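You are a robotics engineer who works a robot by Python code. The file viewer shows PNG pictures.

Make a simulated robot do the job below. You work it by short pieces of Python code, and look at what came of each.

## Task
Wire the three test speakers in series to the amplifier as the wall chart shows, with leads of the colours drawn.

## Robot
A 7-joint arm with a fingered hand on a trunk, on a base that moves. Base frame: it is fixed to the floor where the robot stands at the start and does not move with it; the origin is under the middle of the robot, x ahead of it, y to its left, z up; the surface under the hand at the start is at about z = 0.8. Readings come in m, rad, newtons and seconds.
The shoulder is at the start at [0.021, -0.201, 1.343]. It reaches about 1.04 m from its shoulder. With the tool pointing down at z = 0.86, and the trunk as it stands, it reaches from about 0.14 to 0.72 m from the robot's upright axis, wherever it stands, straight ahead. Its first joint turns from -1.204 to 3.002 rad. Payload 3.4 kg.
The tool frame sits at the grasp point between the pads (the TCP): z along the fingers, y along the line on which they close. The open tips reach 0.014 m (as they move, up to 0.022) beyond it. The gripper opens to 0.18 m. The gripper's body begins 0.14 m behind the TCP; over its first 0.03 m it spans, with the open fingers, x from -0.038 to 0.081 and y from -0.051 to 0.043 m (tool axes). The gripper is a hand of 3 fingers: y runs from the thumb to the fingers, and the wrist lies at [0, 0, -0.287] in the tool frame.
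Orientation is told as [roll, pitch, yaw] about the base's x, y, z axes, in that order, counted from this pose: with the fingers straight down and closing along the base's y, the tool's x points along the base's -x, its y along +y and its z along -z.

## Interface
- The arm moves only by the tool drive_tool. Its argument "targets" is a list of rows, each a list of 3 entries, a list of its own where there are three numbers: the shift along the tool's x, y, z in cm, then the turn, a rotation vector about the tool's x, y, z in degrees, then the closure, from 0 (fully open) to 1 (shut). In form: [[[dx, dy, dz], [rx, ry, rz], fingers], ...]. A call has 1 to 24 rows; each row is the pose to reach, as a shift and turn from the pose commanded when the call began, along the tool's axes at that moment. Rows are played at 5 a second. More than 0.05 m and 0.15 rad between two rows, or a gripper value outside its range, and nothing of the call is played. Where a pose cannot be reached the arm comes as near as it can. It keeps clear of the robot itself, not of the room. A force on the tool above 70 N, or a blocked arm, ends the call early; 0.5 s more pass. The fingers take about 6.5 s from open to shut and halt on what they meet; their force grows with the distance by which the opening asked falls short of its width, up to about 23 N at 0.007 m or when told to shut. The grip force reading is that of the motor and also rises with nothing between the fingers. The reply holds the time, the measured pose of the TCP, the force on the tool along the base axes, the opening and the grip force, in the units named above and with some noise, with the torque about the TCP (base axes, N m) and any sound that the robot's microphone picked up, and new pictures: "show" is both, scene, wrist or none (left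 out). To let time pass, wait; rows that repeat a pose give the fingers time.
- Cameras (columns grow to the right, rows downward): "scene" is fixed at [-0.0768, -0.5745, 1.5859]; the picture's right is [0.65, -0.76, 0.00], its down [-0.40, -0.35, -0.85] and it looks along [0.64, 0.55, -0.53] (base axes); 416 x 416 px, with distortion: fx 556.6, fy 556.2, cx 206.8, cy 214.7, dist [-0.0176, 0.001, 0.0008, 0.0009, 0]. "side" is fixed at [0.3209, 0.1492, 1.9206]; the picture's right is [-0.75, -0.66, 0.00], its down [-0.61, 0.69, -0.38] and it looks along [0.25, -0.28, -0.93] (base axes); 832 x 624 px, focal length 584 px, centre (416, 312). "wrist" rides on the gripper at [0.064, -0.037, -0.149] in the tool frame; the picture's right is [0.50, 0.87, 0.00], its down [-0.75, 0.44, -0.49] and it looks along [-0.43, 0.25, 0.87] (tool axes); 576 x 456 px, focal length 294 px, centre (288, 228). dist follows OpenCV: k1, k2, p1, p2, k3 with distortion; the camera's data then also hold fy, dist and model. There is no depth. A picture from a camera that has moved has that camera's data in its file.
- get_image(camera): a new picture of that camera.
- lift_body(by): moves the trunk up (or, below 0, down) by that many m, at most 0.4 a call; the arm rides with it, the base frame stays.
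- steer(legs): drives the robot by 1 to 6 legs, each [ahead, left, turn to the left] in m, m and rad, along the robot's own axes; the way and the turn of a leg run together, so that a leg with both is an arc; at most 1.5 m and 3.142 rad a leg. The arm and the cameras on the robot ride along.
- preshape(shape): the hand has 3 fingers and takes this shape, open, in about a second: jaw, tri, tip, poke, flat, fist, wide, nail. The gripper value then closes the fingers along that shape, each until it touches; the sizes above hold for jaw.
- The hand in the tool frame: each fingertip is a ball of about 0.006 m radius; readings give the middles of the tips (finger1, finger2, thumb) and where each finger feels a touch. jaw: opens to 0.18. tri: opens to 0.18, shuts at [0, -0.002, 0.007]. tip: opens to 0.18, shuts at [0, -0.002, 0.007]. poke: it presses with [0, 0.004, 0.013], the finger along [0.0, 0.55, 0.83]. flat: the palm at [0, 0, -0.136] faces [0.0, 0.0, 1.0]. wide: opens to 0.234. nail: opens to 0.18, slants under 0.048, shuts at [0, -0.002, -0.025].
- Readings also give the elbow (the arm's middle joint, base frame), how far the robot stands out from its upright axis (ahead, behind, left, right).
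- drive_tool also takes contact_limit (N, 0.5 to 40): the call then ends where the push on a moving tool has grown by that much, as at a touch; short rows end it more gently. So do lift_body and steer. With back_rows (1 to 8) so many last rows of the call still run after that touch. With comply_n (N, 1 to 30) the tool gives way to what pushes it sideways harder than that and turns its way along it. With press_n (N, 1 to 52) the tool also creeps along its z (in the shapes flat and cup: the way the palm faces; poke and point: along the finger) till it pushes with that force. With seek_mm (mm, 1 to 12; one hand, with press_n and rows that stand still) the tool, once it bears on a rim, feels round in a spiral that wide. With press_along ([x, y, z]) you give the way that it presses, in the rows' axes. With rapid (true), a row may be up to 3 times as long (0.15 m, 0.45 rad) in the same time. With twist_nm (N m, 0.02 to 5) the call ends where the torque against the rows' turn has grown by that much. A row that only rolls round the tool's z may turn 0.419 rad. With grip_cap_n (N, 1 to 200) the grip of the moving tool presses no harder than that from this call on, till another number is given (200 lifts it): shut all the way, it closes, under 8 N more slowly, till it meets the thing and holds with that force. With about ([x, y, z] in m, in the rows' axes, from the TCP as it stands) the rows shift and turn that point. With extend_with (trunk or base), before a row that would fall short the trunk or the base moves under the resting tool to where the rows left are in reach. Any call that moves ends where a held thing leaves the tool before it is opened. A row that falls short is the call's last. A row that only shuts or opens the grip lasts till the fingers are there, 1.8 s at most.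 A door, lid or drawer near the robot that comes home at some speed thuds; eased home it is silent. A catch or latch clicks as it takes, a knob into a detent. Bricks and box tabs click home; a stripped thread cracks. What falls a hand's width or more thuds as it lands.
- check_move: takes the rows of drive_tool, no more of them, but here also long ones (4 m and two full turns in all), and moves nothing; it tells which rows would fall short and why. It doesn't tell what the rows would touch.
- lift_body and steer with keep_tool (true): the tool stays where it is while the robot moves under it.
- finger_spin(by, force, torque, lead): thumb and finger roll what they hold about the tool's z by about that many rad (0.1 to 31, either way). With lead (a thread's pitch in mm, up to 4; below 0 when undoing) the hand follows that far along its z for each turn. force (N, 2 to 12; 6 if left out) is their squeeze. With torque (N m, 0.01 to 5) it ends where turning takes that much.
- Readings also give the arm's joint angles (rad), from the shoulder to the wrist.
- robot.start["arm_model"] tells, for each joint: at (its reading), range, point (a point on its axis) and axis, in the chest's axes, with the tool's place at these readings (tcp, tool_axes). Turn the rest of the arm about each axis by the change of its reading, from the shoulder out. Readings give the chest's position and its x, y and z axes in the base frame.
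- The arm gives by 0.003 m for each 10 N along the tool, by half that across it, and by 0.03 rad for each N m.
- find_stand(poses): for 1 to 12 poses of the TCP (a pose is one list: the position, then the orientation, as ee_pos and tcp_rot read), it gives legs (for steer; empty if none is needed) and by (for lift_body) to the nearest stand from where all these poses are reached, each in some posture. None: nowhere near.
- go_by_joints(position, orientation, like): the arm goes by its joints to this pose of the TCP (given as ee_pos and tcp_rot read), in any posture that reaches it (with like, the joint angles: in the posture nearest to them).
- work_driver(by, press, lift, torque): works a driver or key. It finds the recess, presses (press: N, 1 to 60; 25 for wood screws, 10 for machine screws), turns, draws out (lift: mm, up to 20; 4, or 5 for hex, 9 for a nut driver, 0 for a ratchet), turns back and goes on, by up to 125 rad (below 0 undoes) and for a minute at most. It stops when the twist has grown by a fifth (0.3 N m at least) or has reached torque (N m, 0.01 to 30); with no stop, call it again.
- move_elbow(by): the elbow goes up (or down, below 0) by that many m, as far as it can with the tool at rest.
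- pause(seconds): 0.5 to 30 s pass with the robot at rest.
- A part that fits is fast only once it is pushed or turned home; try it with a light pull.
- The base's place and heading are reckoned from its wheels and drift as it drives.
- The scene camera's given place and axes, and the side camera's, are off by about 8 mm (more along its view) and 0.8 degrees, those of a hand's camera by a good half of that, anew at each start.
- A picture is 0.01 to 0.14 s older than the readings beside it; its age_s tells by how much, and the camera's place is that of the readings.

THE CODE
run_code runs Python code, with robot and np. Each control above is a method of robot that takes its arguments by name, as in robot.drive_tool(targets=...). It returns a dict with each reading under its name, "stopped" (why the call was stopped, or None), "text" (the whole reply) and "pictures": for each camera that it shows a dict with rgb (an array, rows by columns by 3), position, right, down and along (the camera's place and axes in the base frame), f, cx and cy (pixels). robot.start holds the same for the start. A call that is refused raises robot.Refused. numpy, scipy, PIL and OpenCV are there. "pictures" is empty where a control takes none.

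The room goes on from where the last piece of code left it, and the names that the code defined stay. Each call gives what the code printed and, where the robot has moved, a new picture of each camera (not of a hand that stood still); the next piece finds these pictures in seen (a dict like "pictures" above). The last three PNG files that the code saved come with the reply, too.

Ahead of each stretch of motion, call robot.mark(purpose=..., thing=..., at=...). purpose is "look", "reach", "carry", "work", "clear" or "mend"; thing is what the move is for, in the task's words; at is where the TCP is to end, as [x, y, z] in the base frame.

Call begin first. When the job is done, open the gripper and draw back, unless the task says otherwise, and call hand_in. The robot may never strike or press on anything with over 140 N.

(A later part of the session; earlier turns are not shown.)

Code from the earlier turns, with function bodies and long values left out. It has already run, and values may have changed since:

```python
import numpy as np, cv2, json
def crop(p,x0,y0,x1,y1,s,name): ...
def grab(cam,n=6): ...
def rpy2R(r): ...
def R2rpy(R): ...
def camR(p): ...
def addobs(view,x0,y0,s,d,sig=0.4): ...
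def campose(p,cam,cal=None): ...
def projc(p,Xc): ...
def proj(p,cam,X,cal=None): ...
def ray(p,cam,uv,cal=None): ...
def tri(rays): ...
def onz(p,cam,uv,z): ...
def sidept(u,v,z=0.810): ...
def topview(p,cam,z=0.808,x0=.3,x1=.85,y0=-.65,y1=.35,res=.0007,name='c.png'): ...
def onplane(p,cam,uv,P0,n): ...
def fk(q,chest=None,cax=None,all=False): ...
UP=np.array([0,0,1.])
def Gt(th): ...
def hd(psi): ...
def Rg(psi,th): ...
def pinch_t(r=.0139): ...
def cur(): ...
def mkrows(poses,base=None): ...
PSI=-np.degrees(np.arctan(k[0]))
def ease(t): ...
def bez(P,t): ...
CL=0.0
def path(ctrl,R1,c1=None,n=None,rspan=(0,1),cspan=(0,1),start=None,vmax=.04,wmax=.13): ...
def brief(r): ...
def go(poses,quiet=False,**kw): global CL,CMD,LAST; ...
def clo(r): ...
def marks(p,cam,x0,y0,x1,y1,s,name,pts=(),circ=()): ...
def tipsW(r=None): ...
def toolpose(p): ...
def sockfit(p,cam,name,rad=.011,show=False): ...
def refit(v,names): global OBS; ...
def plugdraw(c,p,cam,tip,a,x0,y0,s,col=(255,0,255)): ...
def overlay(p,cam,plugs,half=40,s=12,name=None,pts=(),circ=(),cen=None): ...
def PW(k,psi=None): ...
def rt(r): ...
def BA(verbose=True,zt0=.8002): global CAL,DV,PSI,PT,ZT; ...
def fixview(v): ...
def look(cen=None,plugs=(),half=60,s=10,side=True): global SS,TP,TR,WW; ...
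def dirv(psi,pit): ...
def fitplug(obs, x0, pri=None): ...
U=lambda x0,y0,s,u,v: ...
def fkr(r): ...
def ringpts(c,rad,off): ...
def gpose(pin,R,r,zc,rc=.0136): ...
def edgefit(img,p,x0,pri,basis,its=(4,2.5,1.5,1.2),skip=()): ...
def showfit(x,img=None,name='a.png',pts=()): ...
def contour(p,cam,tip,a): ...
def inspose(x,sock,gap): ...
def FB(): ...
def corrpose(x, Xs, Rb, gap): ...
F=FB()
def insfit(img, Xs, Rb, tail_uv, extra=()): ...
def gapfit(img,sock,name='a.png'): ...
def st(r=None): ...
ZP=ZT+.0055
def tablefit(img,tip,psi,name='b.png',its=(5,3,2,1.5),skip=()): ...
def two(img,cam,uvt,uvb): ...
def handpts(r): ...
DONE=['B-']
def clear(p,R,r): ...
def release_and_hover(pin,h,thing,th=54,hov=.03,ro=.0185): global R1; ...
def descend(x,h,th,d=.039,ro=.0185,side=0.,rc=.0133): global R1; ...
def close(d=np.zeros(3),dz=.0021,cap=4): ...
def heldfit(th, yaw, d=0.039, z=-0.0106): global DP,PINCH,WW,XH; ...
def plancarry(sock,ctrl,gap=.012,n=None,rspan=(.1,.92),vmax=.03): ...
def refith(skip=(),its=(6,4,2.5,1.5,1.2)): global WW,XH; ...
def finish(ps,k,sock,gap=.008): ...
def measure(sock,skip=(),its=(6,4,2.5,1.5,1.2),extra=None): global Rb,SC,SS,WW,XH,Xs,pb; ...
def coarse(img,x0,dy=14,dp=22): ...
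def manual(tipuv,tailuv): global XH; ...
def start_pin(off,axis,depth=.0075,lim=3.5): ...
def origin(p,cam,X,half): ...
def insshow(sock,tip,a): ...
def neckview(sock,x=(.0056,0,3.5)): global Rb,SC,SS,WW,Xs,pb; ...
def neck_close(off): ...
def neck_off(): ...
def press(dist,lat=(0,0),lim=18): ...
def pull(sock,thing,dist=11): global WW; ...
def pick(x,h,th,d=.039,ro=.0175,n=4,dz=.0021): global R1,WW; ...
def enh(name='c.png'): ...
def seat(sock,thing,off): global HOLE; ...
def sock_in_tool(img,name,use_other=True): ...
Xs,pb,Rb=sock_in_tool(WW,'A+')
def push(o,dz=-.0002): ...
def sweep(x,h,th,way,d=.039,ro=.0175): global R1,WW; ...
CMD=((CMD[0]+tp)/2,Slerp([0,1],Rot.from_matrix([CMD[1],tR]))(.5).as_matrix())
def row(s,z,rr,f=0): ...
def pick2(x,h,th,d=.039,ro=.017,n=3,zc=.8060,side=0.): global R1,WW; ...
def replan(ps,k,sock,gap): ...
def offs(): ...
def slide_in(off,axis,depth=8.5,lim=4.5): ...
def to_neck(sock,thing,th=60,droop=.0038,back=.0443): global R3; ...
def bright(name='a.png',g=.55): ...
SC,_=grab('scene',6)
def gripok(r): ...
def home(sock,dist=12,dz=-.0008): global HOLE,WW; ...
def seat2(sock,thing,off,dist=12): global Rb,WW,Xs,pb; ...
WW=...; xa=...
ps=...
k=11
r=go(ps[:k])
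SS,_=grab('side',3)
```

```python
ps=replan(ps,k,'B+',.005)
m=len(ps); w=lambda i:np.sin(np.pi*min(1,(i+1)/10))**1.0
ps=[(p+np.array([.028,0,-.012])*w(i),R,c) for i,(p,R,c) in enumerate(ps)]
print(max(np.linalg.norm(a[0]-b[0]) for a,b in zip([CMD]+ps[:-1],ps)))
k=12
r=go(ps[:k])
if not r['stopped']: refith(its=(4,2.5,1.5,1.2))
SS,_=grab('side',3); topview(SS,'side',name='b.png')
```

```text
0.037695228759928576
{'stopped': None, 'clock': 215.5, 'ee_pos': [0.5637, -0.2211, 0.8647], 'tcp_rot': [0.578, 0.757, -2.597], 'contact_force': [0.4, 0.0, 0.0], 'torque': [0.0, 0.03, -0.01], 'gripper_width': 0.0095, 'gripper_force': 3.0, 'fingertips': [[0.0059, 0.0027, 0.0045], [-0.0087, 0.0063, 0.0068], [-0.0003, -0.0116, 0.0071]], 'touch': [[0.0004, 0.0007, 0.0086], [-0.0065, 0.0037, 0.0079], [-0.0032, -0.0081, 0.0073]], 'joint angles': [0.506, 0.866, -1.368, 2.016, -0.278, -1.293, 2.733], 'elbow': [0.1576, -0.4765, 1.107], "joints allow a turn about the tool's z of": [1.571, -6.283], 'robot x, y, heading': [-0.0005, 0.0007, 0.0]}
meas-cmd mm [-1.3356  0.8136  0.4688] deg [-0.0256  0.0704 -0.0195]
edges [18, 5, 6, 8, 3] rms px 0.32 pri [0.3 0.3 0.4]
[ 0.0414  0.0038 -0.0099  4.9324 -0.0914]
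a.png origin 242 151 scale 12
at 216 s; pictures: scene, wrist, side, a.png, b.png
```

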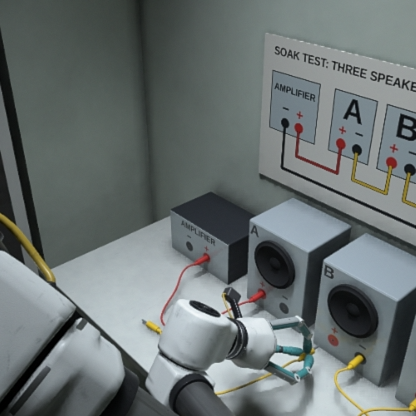

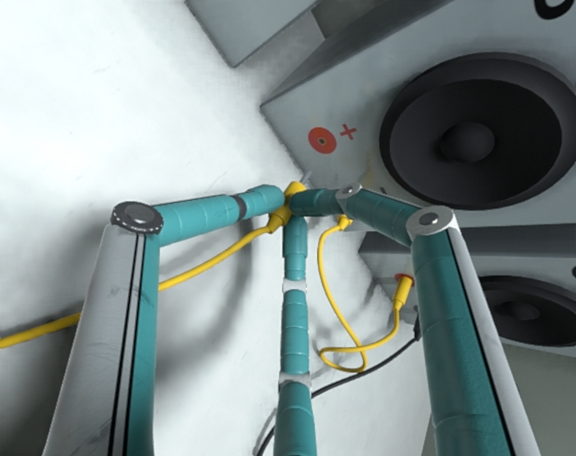

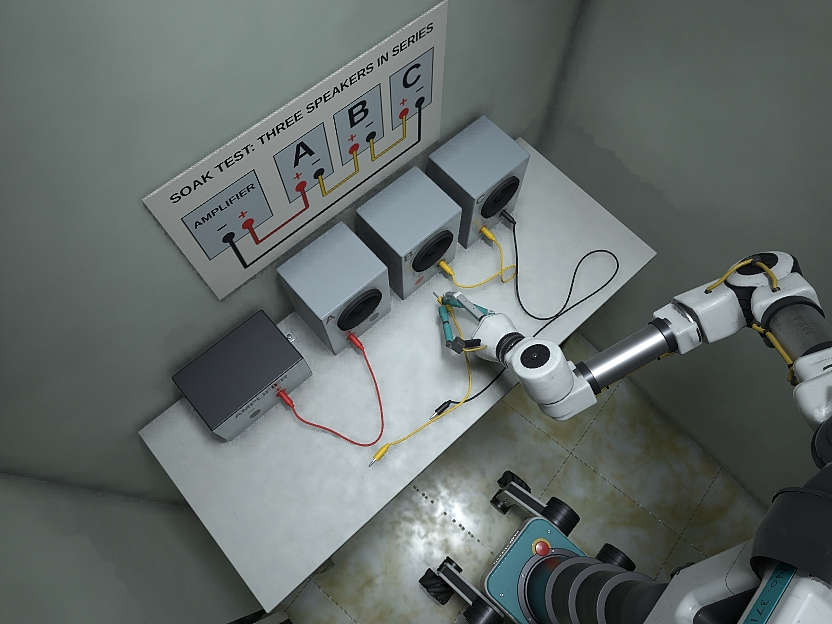

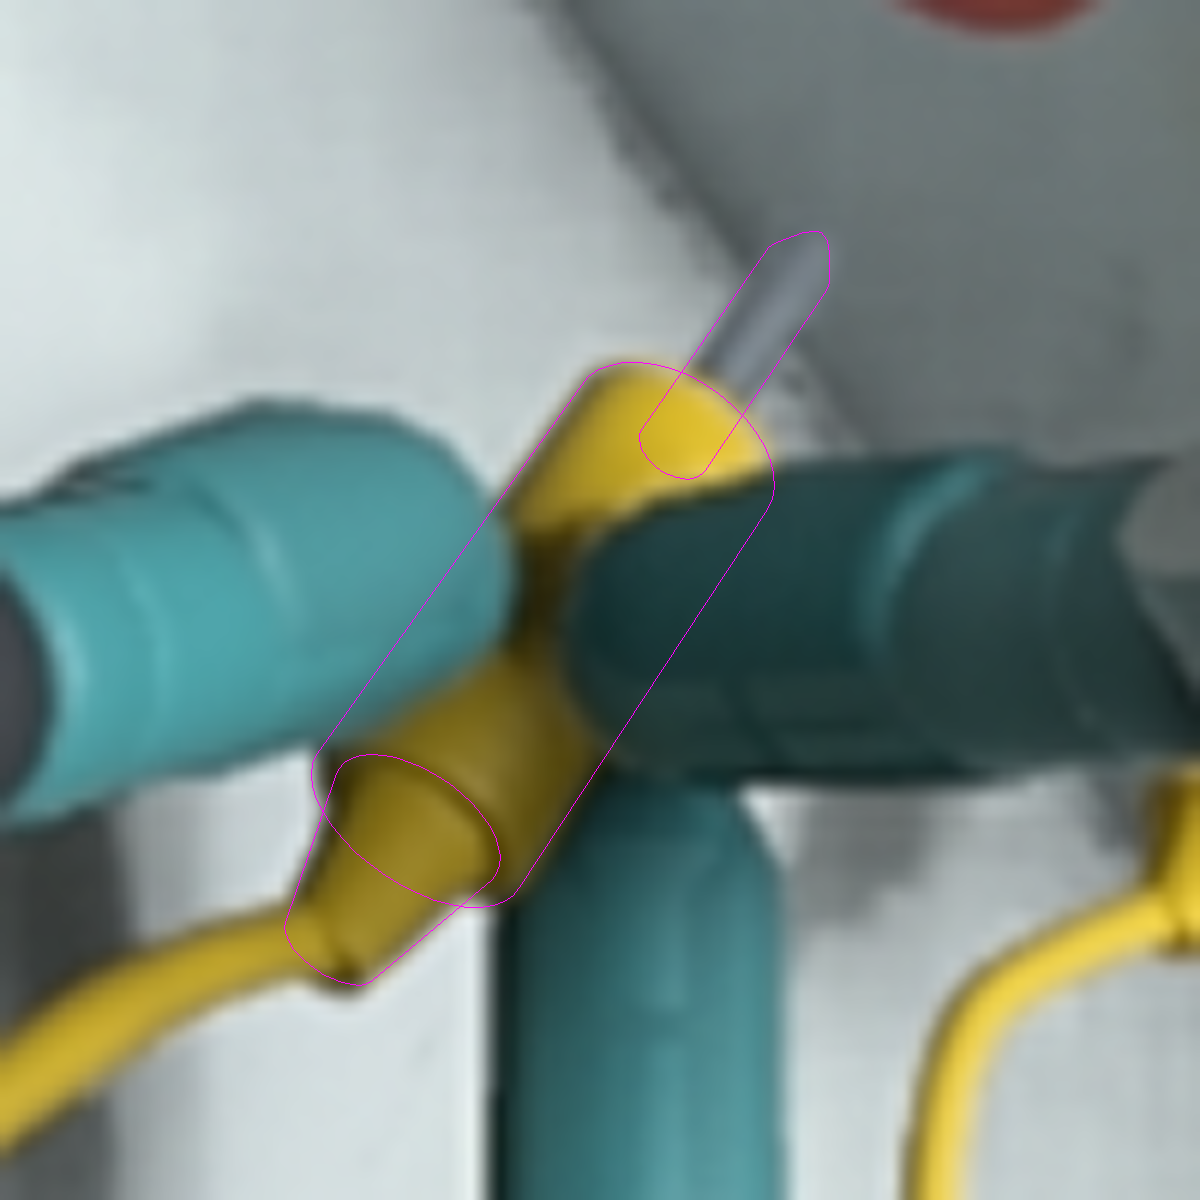

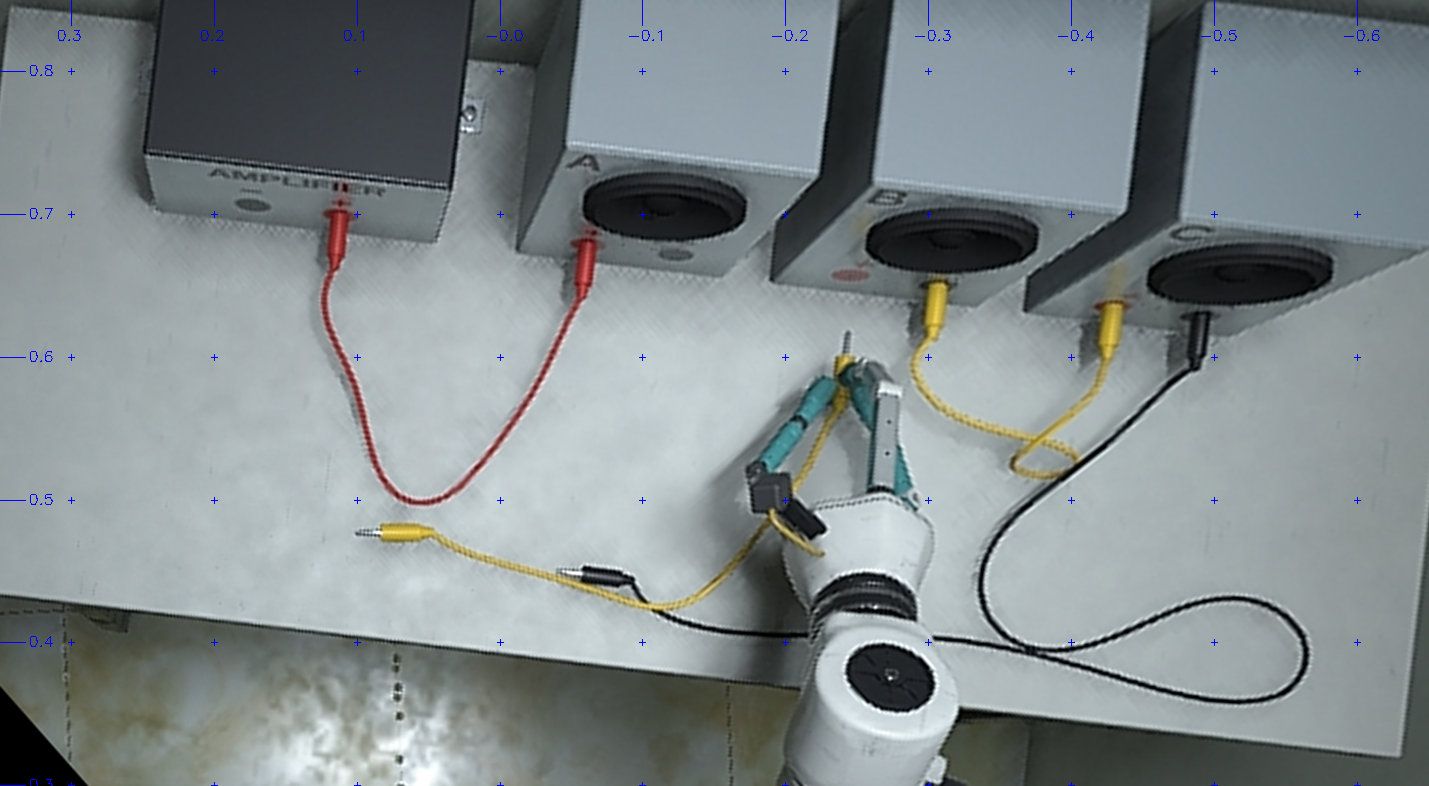

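```python
XH=np.array([.0414,.0042,-.0095,5.5,.6])
ps=replan(ps,k,'B+',.0045)
r=go(ps); measure('B+',its=(2.5,1.5,1.2)); enh()
```

```text
{'stopped': None, 'clock': 217.9, 'ee_pos': [0.6023, -0.2281, 0.849], 'tcp_rot': [0.591, 0.766, -2.586], 'contact_force': [0.0, 0.0, -0.3], 'torque': [0.01, 0.01, 0.0], 'gripper_width': 0.0095, 'gripper_force': 2.6, 'fingertips': [[0.0059, 0.0027, 0.0045], [-0.0087, 0.0063, 0.0068], [-0.0003, -0.0116, 0.0071]], 'touch': [[0.0008, 0.0012, 0.0088], [-0.0069, 0.002, 0.0077], [-0.003, -0.0074, 0.0082]], 'joint angles': [0.487, 0.812, -1.29, 1.881, -0.281, -1.196, 2.693], 'elbow': [0.1621, -0.4585, 1.09], "joints allow a turn about the tool's z of": [1.571, -6.283], 'robot x, y, heading': [-0.0005, 0.0007, 0.0]}
meas-cmd mm [-0.3022  0.66    0.2611] deg [-0.03    0.1691 -0.0025]
edges [13, 4, 6, 8, 3] rms px 0.29 pri [0.3 0.3 0.4]
[ 0.0414  0.0043 -0.0099  5.5512 -0.0228]
B+ [('B+', 84)] shift mm [ 0.3 -0.3 -0. ] res [-0.  -0.  -0.   0.   0.   0.3] tcp rel [-46.1  -0.4   9.8]
hole - tip (in, left, up) mm [4.6227 0.1527 0.5475] axis [ 0.9999  0.0002 -0.012 ]
a.png origin 242 151 scale 12
at 218 s; pictures: scene, wrist, side, a.png, b.png, c.png
```

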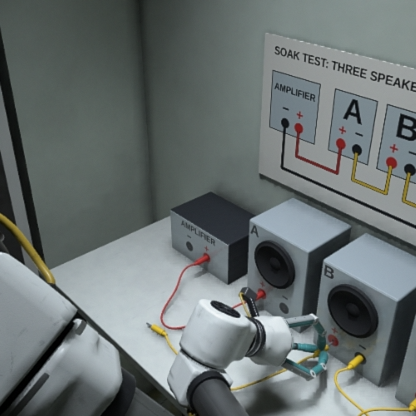

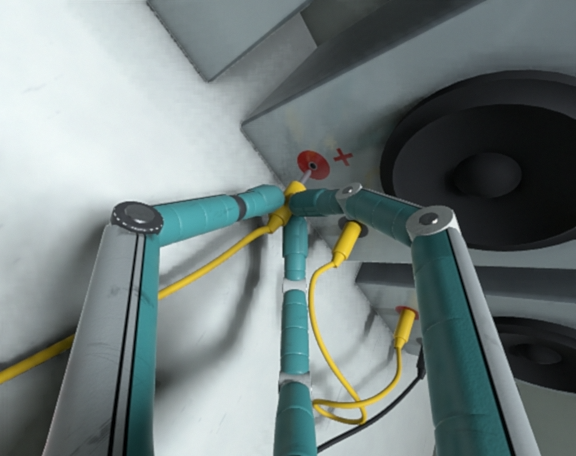

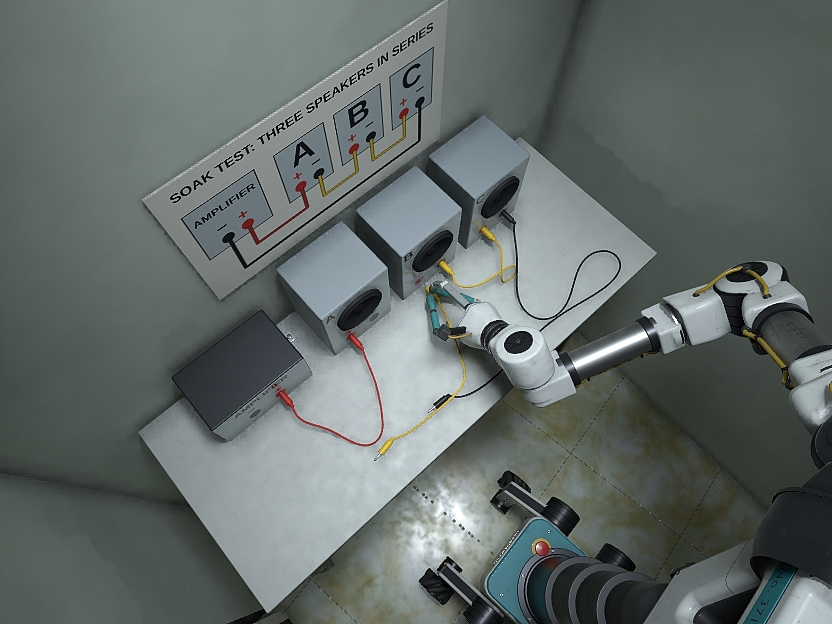

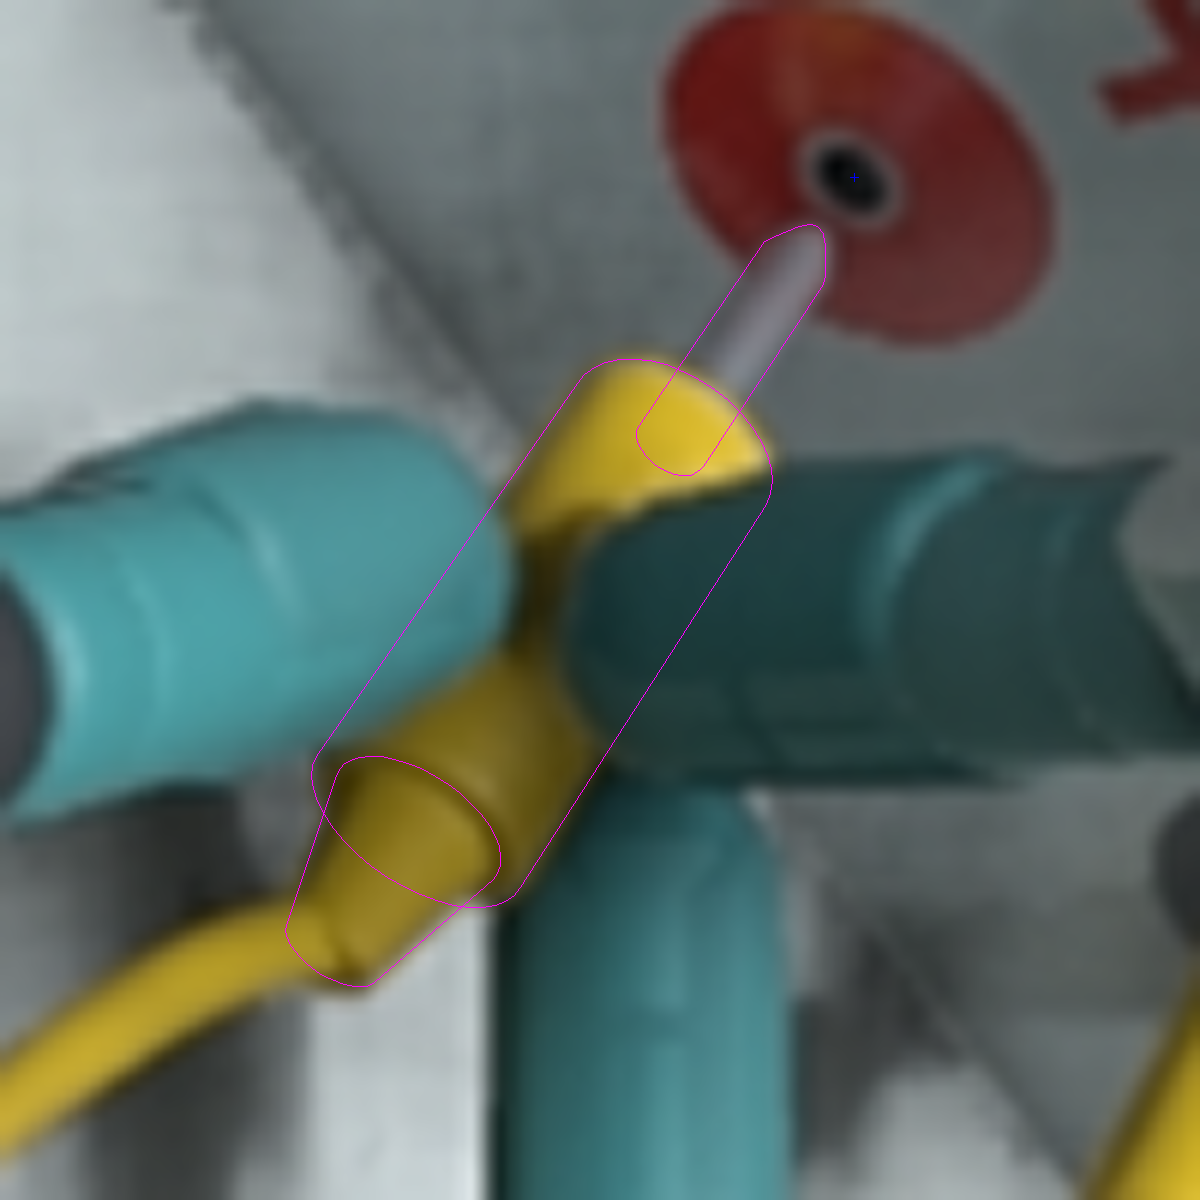

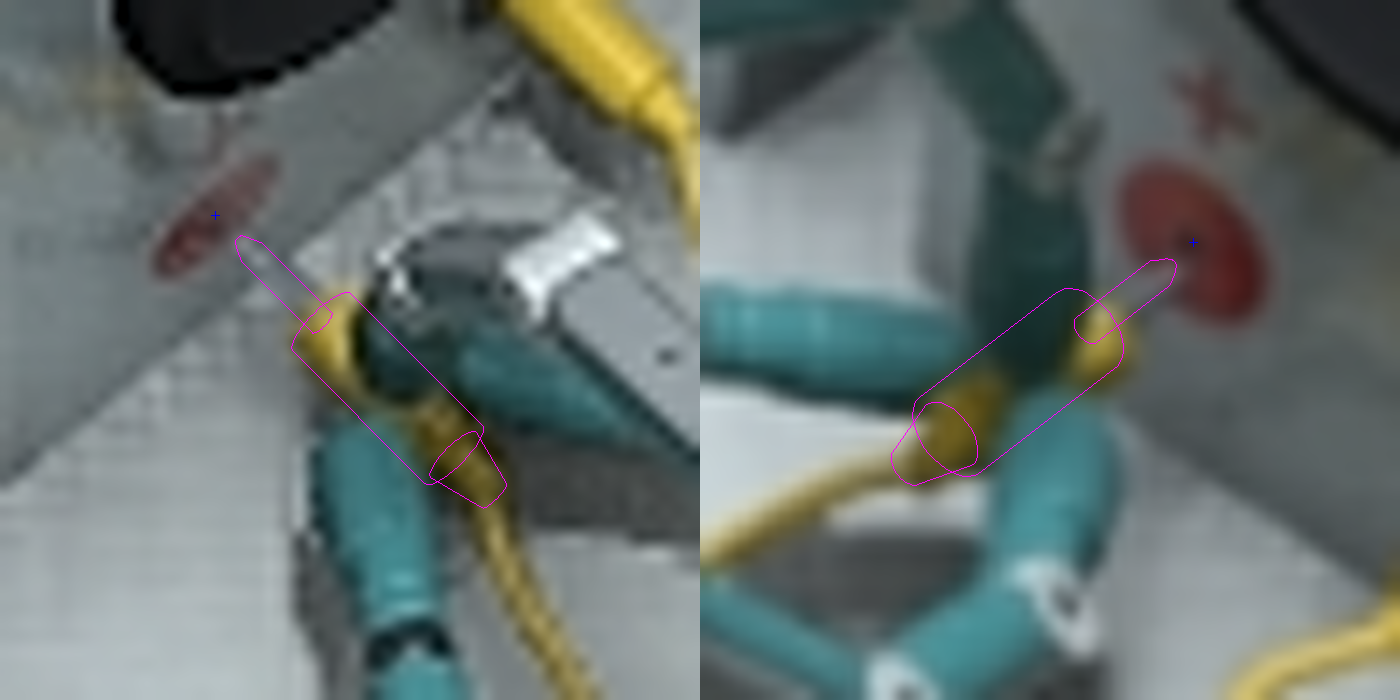

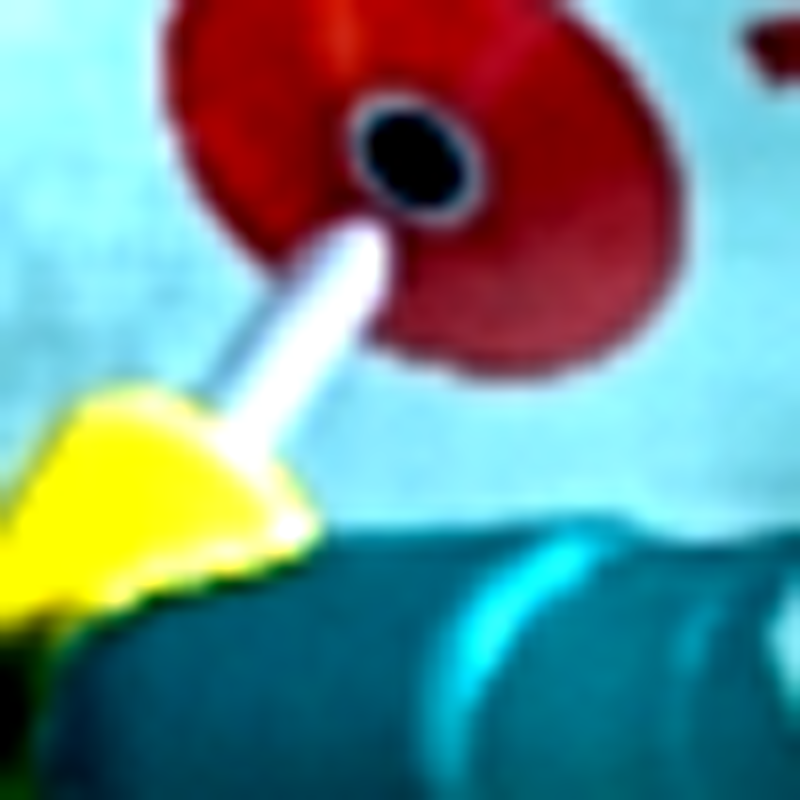

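```python
def approach(sock,thing,bias=(0,0,0),gap=1.5):
    global WW,Xs,pb,Rb
    off,ax=offs(); off=off+bias; p0=CMD[0].copy(); R=CMD[1]
    robot.mark(purpose='work',thing=thing,at=(p0+F@(off+[8.5,0,0])/1000).tolist())
    d=off-[gap,0,0]
    r=go([(p0+F@(d*[.55,.8,.8])/1000,R,1),(p0+F@d/1000,R,1)],quiet=True,show='none'); st()
    WW,_=grab('wrist',4); Xs,pb,Rb=sock_in_tool(WW,sock); off,ax=offs(); off=off+bias; print('at the mouth',off,ax)
    if abs(off[1])<1 and abs(off[2])<1.2 and 0<off[0]<3:
        r=slide_in(off*[1,.7,.6],ax,depth=9)
    measure(sock,its=(2.5,1.5,1.2),skip=(4,)); enh(); return r
r=approach('B+','yellow lead plug into speaker B + socket',bias=(-.4,.2,.3))
```

```text
force (in,left,up) [-0.7 -0.4 -0.7] stopped None {}
B+ [('B+', 84), ('B-', 68)] shift mm [ 0.4 -0.4 -0.1] res [-0.1  0.   0.5 -0.   0.1 -0.4  0.1 -0.6  0.7] tcp rel [-42.9  -0.1  10.6]
at the mouth [1.0722 0.0031 0.0614] [ 0.0016 -0.0125]
force (in,left,up) [-3.6 -0.1  0.4] stopped None {}
[[0.0038, 0.0029, 0.0054], [-0.0087, 0.0063, 0.0068], [-0.0001, -0.0108, 0.0071]] [[0.0001, 0.0004, 0.0078], [-0.0066, 0.0022, 0.0072], [-0.003, -0.0085, 0.0079]]
edges [18, 1, 5, 8, 0] rms px 0.41 pri [-0.3  0.  -0.2]
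[ 0.0409  0.0027 -0.0119  3.6891 -2.7017]
B+ [('B+', 64), ('B-', 69)] shift mm [-0.2 -0.6 -0.3] res [-0.2  0.1  0.3 -0.   0.1 -0.4  0.2 -0.3  0.5] tcp rel [-34.2  -0.1  10.1]
hole - tip (in, left, up) mm [-6.5965  1.2409  2.2891] axis [ 0.9978 -0.0312 -0.0593]
a.png origin 242 151 scale 12
at 221 s; pictures: scene, wrist, side, a.png, b.png, c.png
```

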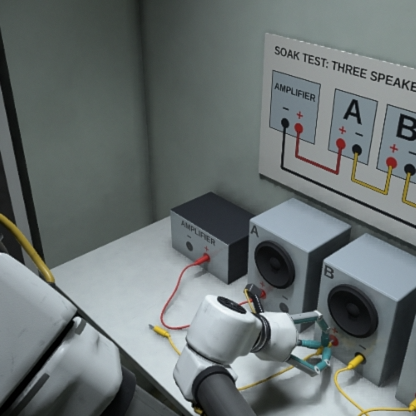

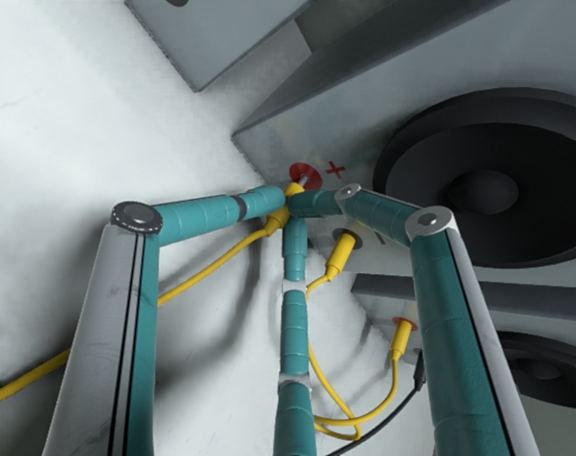

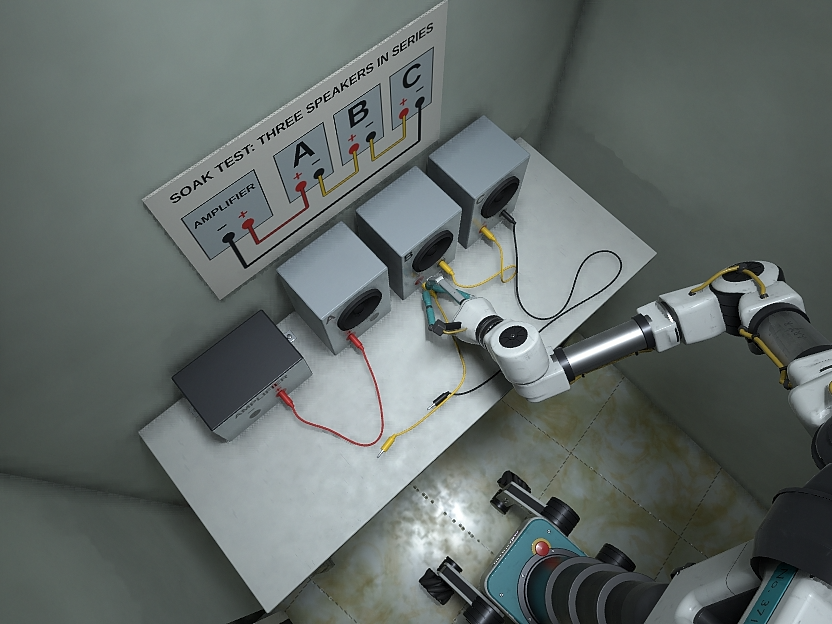

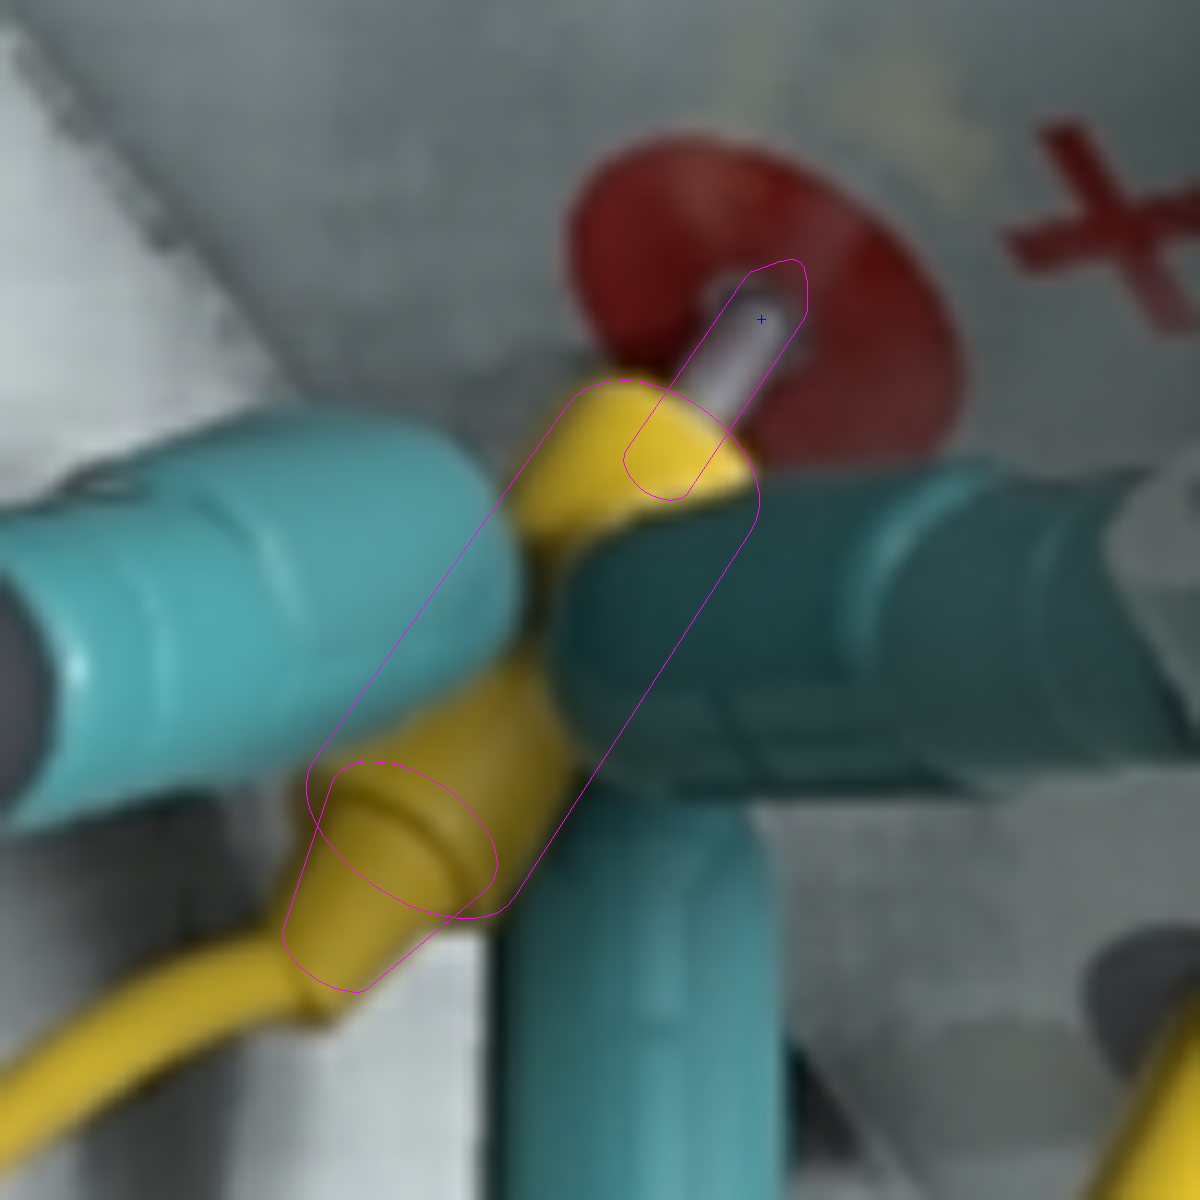

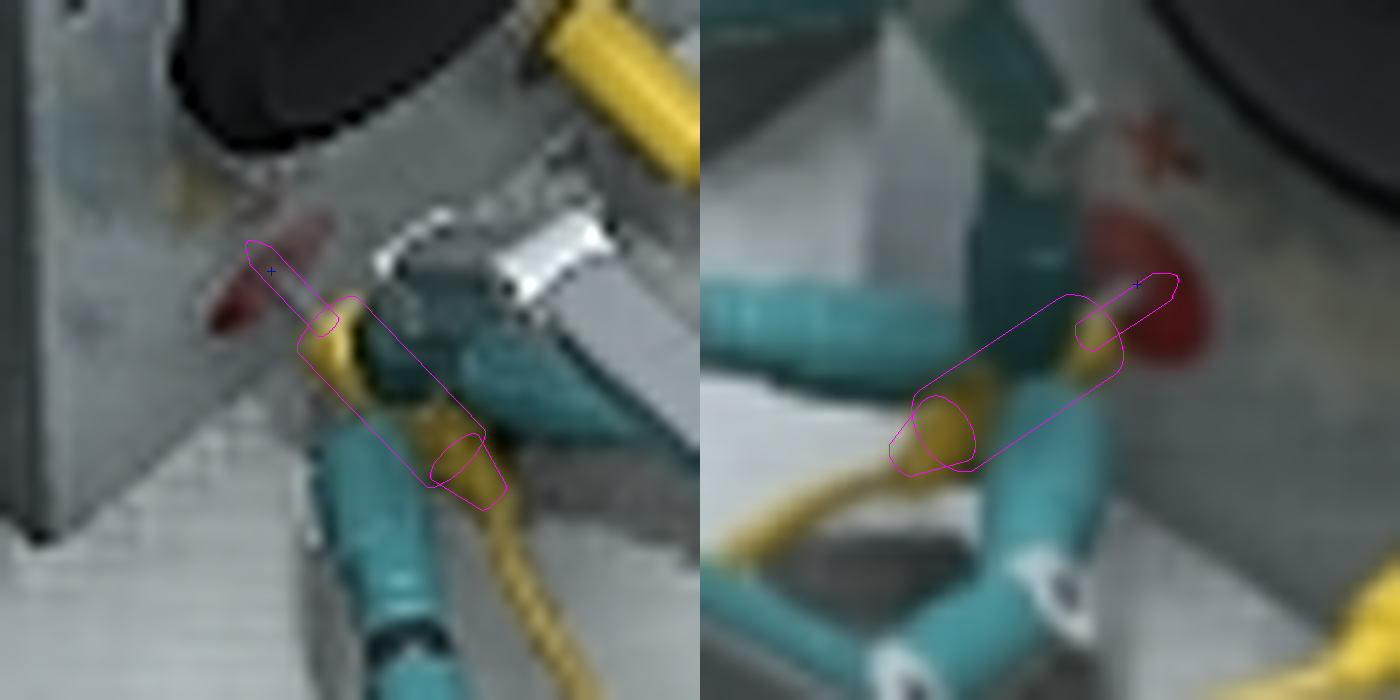

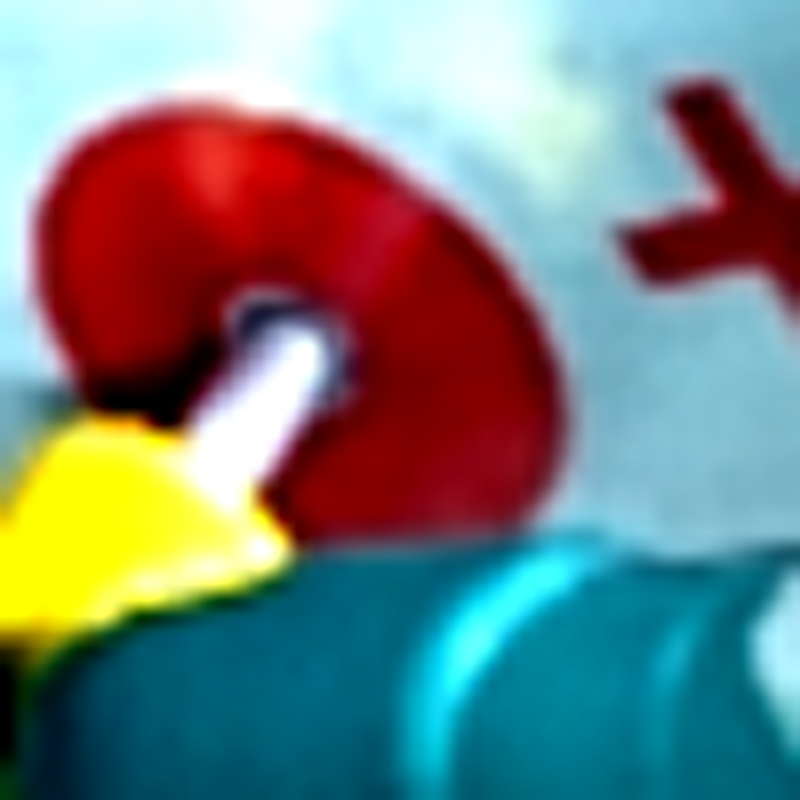

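```python
x,res,tip,a=insfit(WW,Xs,Rb,U(242,151,12,296,978),[('front',U(242,151,12,708,408),.8)]); print(x,res.round(1))
t=robot.check_move(targets=mkrows([(CMD[0]-F[:,0]*.015-UP*.007,Rg(PSI-2,65),1),(CMD[0]+F[:,0]*.008-UP*.003,Rg(PSI-2,65),1)]))['text']; print(t)
if t.startswith('every row') and x[0]>.0047: r=to_neck('B+','yellow lead plug in speaker B +',th=65,droop=.0052,back=.0448)
```

```text
[0.0078 2.8511 6.2193] [ 0.1 -0.  -0.8 -0.3  0.2  0.4]
every row is in reach
fingertips at the last pose, as now bent (base frame): [[0.63, -0.232, 0.849], [0.626, -0.242, 0.841], [0.629, -0.222, 0.839]]
hole vs map [-0.7915  0.2374  0.417 ]
force (in,left,up) [ 0.9  0.  -0.6] stopped None {}
B+ [('B+', 62), ('B-', 72)] shift mm [ 0.6 -0.7 -0.6] res [-0.5  0.1  0.6 -0.1  0.2 -0.5  0.4 -0.7  0.7] tcp rel [-48.5  -0.3   2.9]
tips on plug [[-41.5, -0.9, 15.5], [-52.5, -13.9, -4.4], [-51.3, 13.1, -4.5]]
a.png origin 242 151 scale 12
b origins (402, 263) (299, 321)
at 224 s; pictures: scene, wrist, side, a.png, b.png
```

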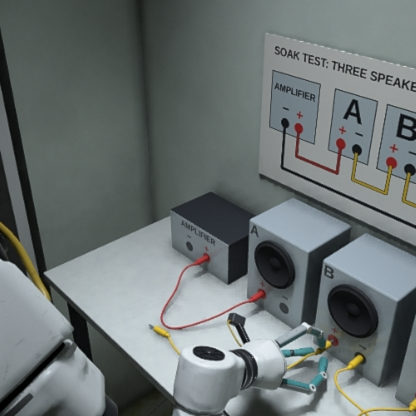

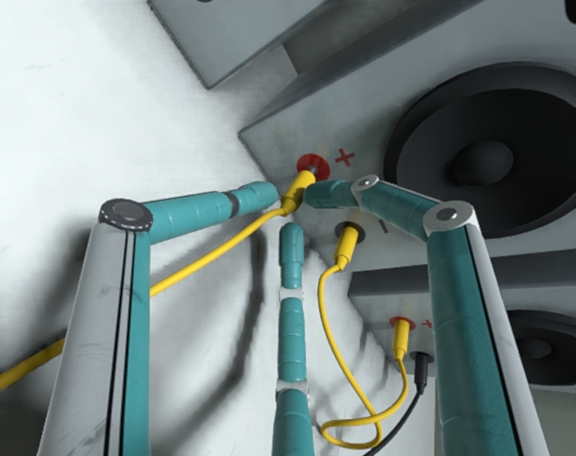

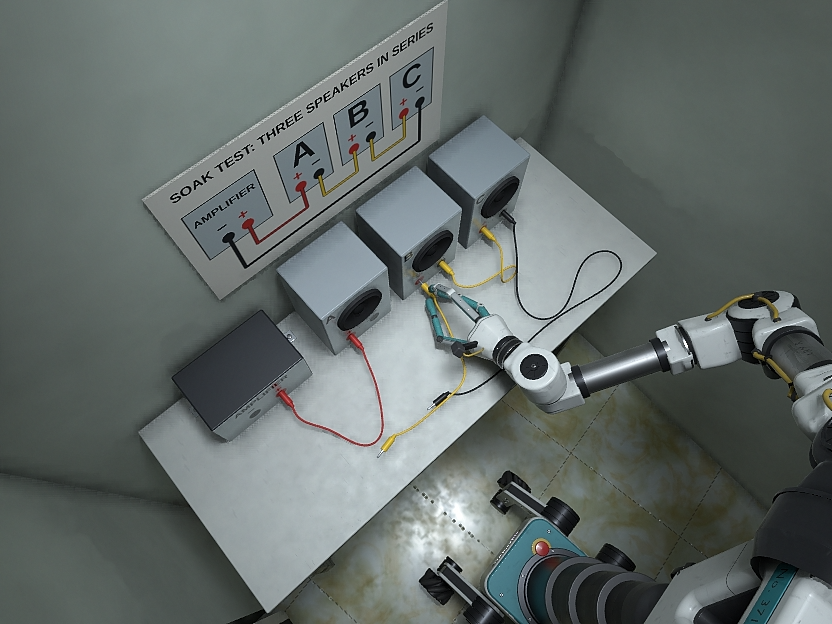

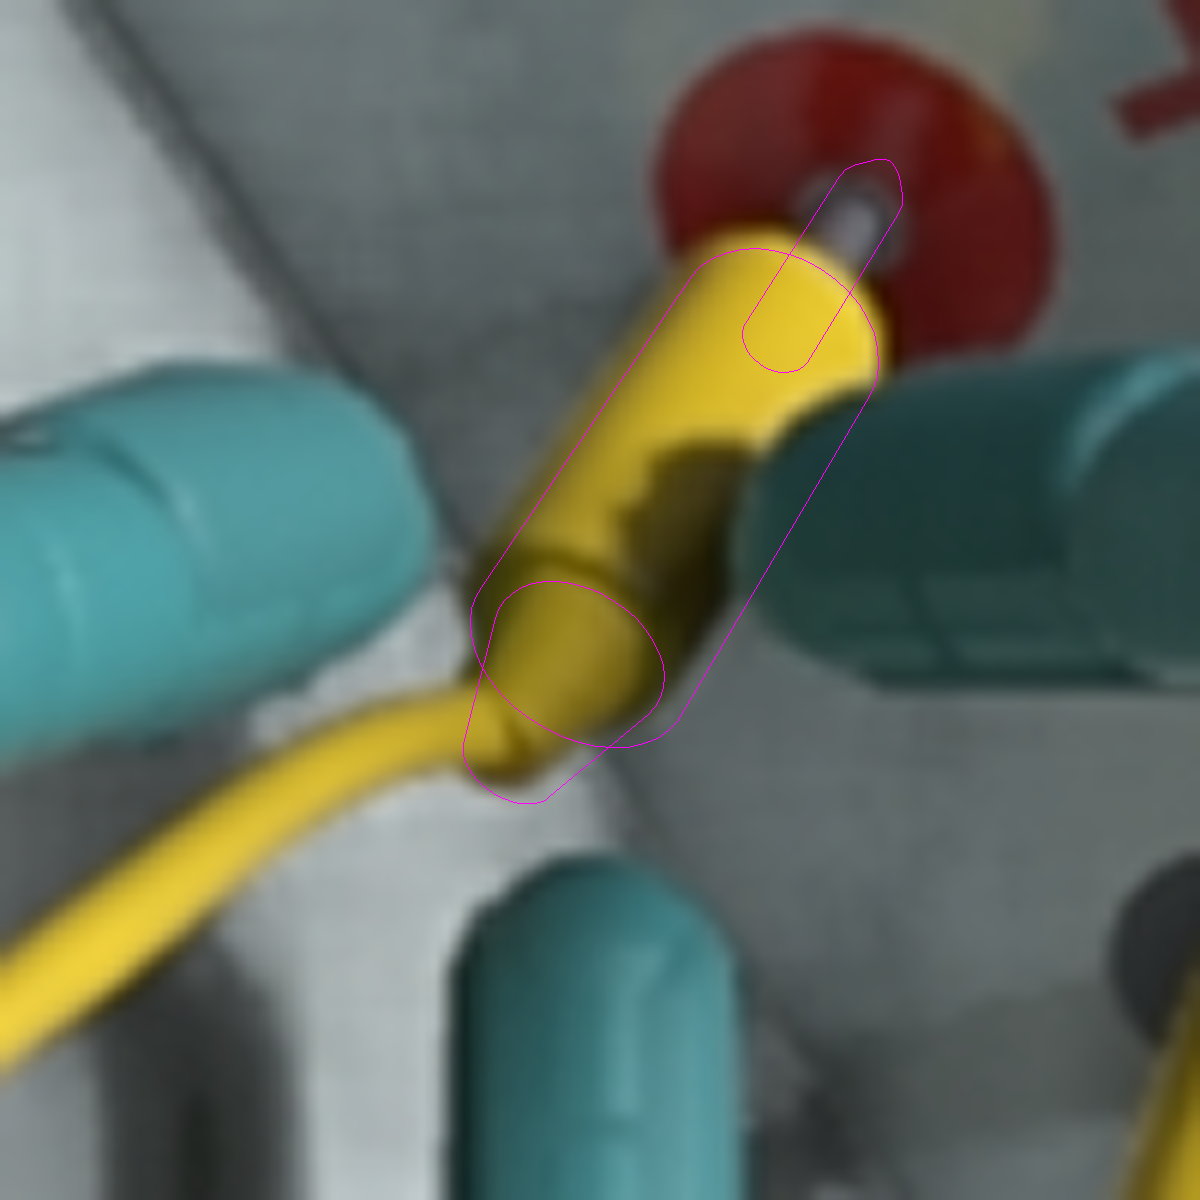

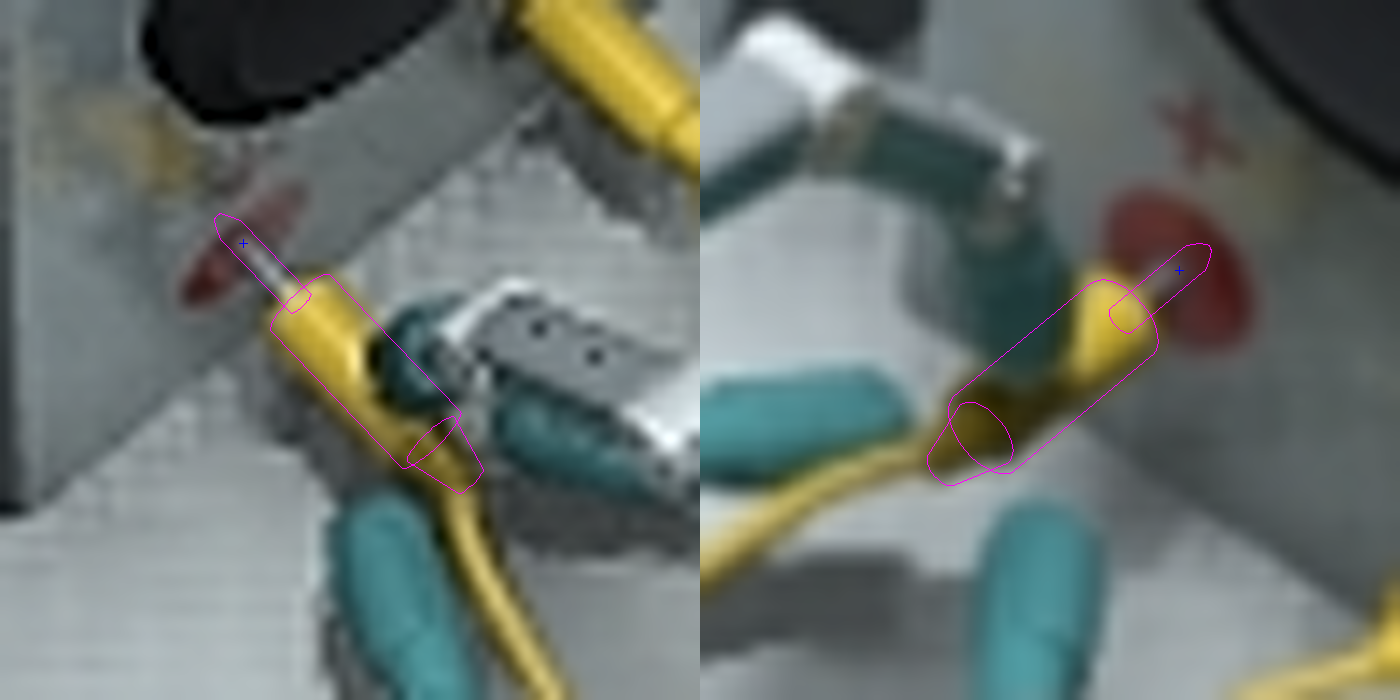

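```python
x,res,tip,a=insfit(WW,Xs,Rb,U(242,151,12,497,732),[('front',U(242,151,12,828,264),1),((SC,'scene'),U(299,321,14,238,452),.7),((SS,'side'),U(402,263,14,457,483),.7)])
off=F.T@Rb@(tip-a*.0498-pinch_t(.011))*1000
print(x,res.round(1),off)
off[2]=min(off[2],2.6)
r=seat2('B+','yellow lead plug in speaker B +',off,dist=11.5)
```

```text
[ 0.0064 -1.824   3.1039] [ 0.1 -0.1 -0.3 -0.2 -0.2  0.8  0.2  0.1 -0.1  0.2] [1.2604 1.8513 2.6893]
force (in,left,up) [-0.6 -0.7  0.1] stopped None {}
0.0075 3.8 [[0.009, 0.0039, 0.0075], [-0.0082, 0.0043, 0.007], [0.0006, -0.0097, 0.0069]] [[0.004, 0.0014, 0.0092], [-0.0053, 0.0023, 0.0081], [-0.0005, -0.0062, 0.0078]]
B+ [('B+', 62), ('B-', 68)] shift mm [ 0.5 -0.9 -0.3] res [-0.6  0.1  0.7 -0.1  0.2 -0.2  0.5 -0.8  0.4] tcp rel [-47.9   1.4   4.1]
neck off [43.5082 -1.8893  3.1307]
force (in,left,up) [-3.9 -0.6 -0.2] stopped None {}
[[0.0073, 0.0039, 0.0061], [-0.009, 0.0056, 0.0065], [-0.0004, -0.0087, 0.0058]] [[0.0033, 0.0019, 0.008], [-0.0053, 0.0035, 0.0086], [-0.0011, -0.0056, 0.008]]
{'stopped': None, 'clock': 228.8, 'ee_pos': [0.6135, -0.2281, 0.8459], 'tcp_rot': [0.813, 0.896, -2.353], 'contact_force': [-14.1, 0.7, 0.3], 'torque': [-0.03, 0.06, 0.04], 'gripper_width': 0.0096, 'gripper_force': 4.4, 'fingertips': [[0.0062, 0.0046, 0.0064], [-0.0089, 0.0039, 0.0073], [-0.0005, -0.0096, 0.0058]], 'touch': [[0.0028, 0.0023, 0.0072], [-0.0052, 0.0012, 0.0093], [0.0004, -0.0069, 0.0086]], 'joint angles': [0.206, 0.702, -0.988, 1.724, -0.665, -0.949, 2.679], 'elbow': [0.1021, -0.4325, 1.0378], "joints allow a turn about the tool's z of": [1.571, -6.283], 'robot x, y, heading': [-0.0005, 0.0007, 0.0], 'heard': 'snap'}
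meas-cmd mm [-6.9086  2.18    1.2035] deg [-0.0822  0.4464  0.3937]
force (in,left,up) [-14.1  -0.9   0.3] stopped None {'heard': 'snap'}
B+ disc r 0.01211 inl 51 vs map [-0.1 -0.6 -0.9] gap mm -1.0 [-1.9 -1.5 -1.5 -1.  -1.  -1.1 -0.8 -0.9 -0.9 -1.3 -0.8]
at 229 s; pictures: scene, wrist, side, a.png
```

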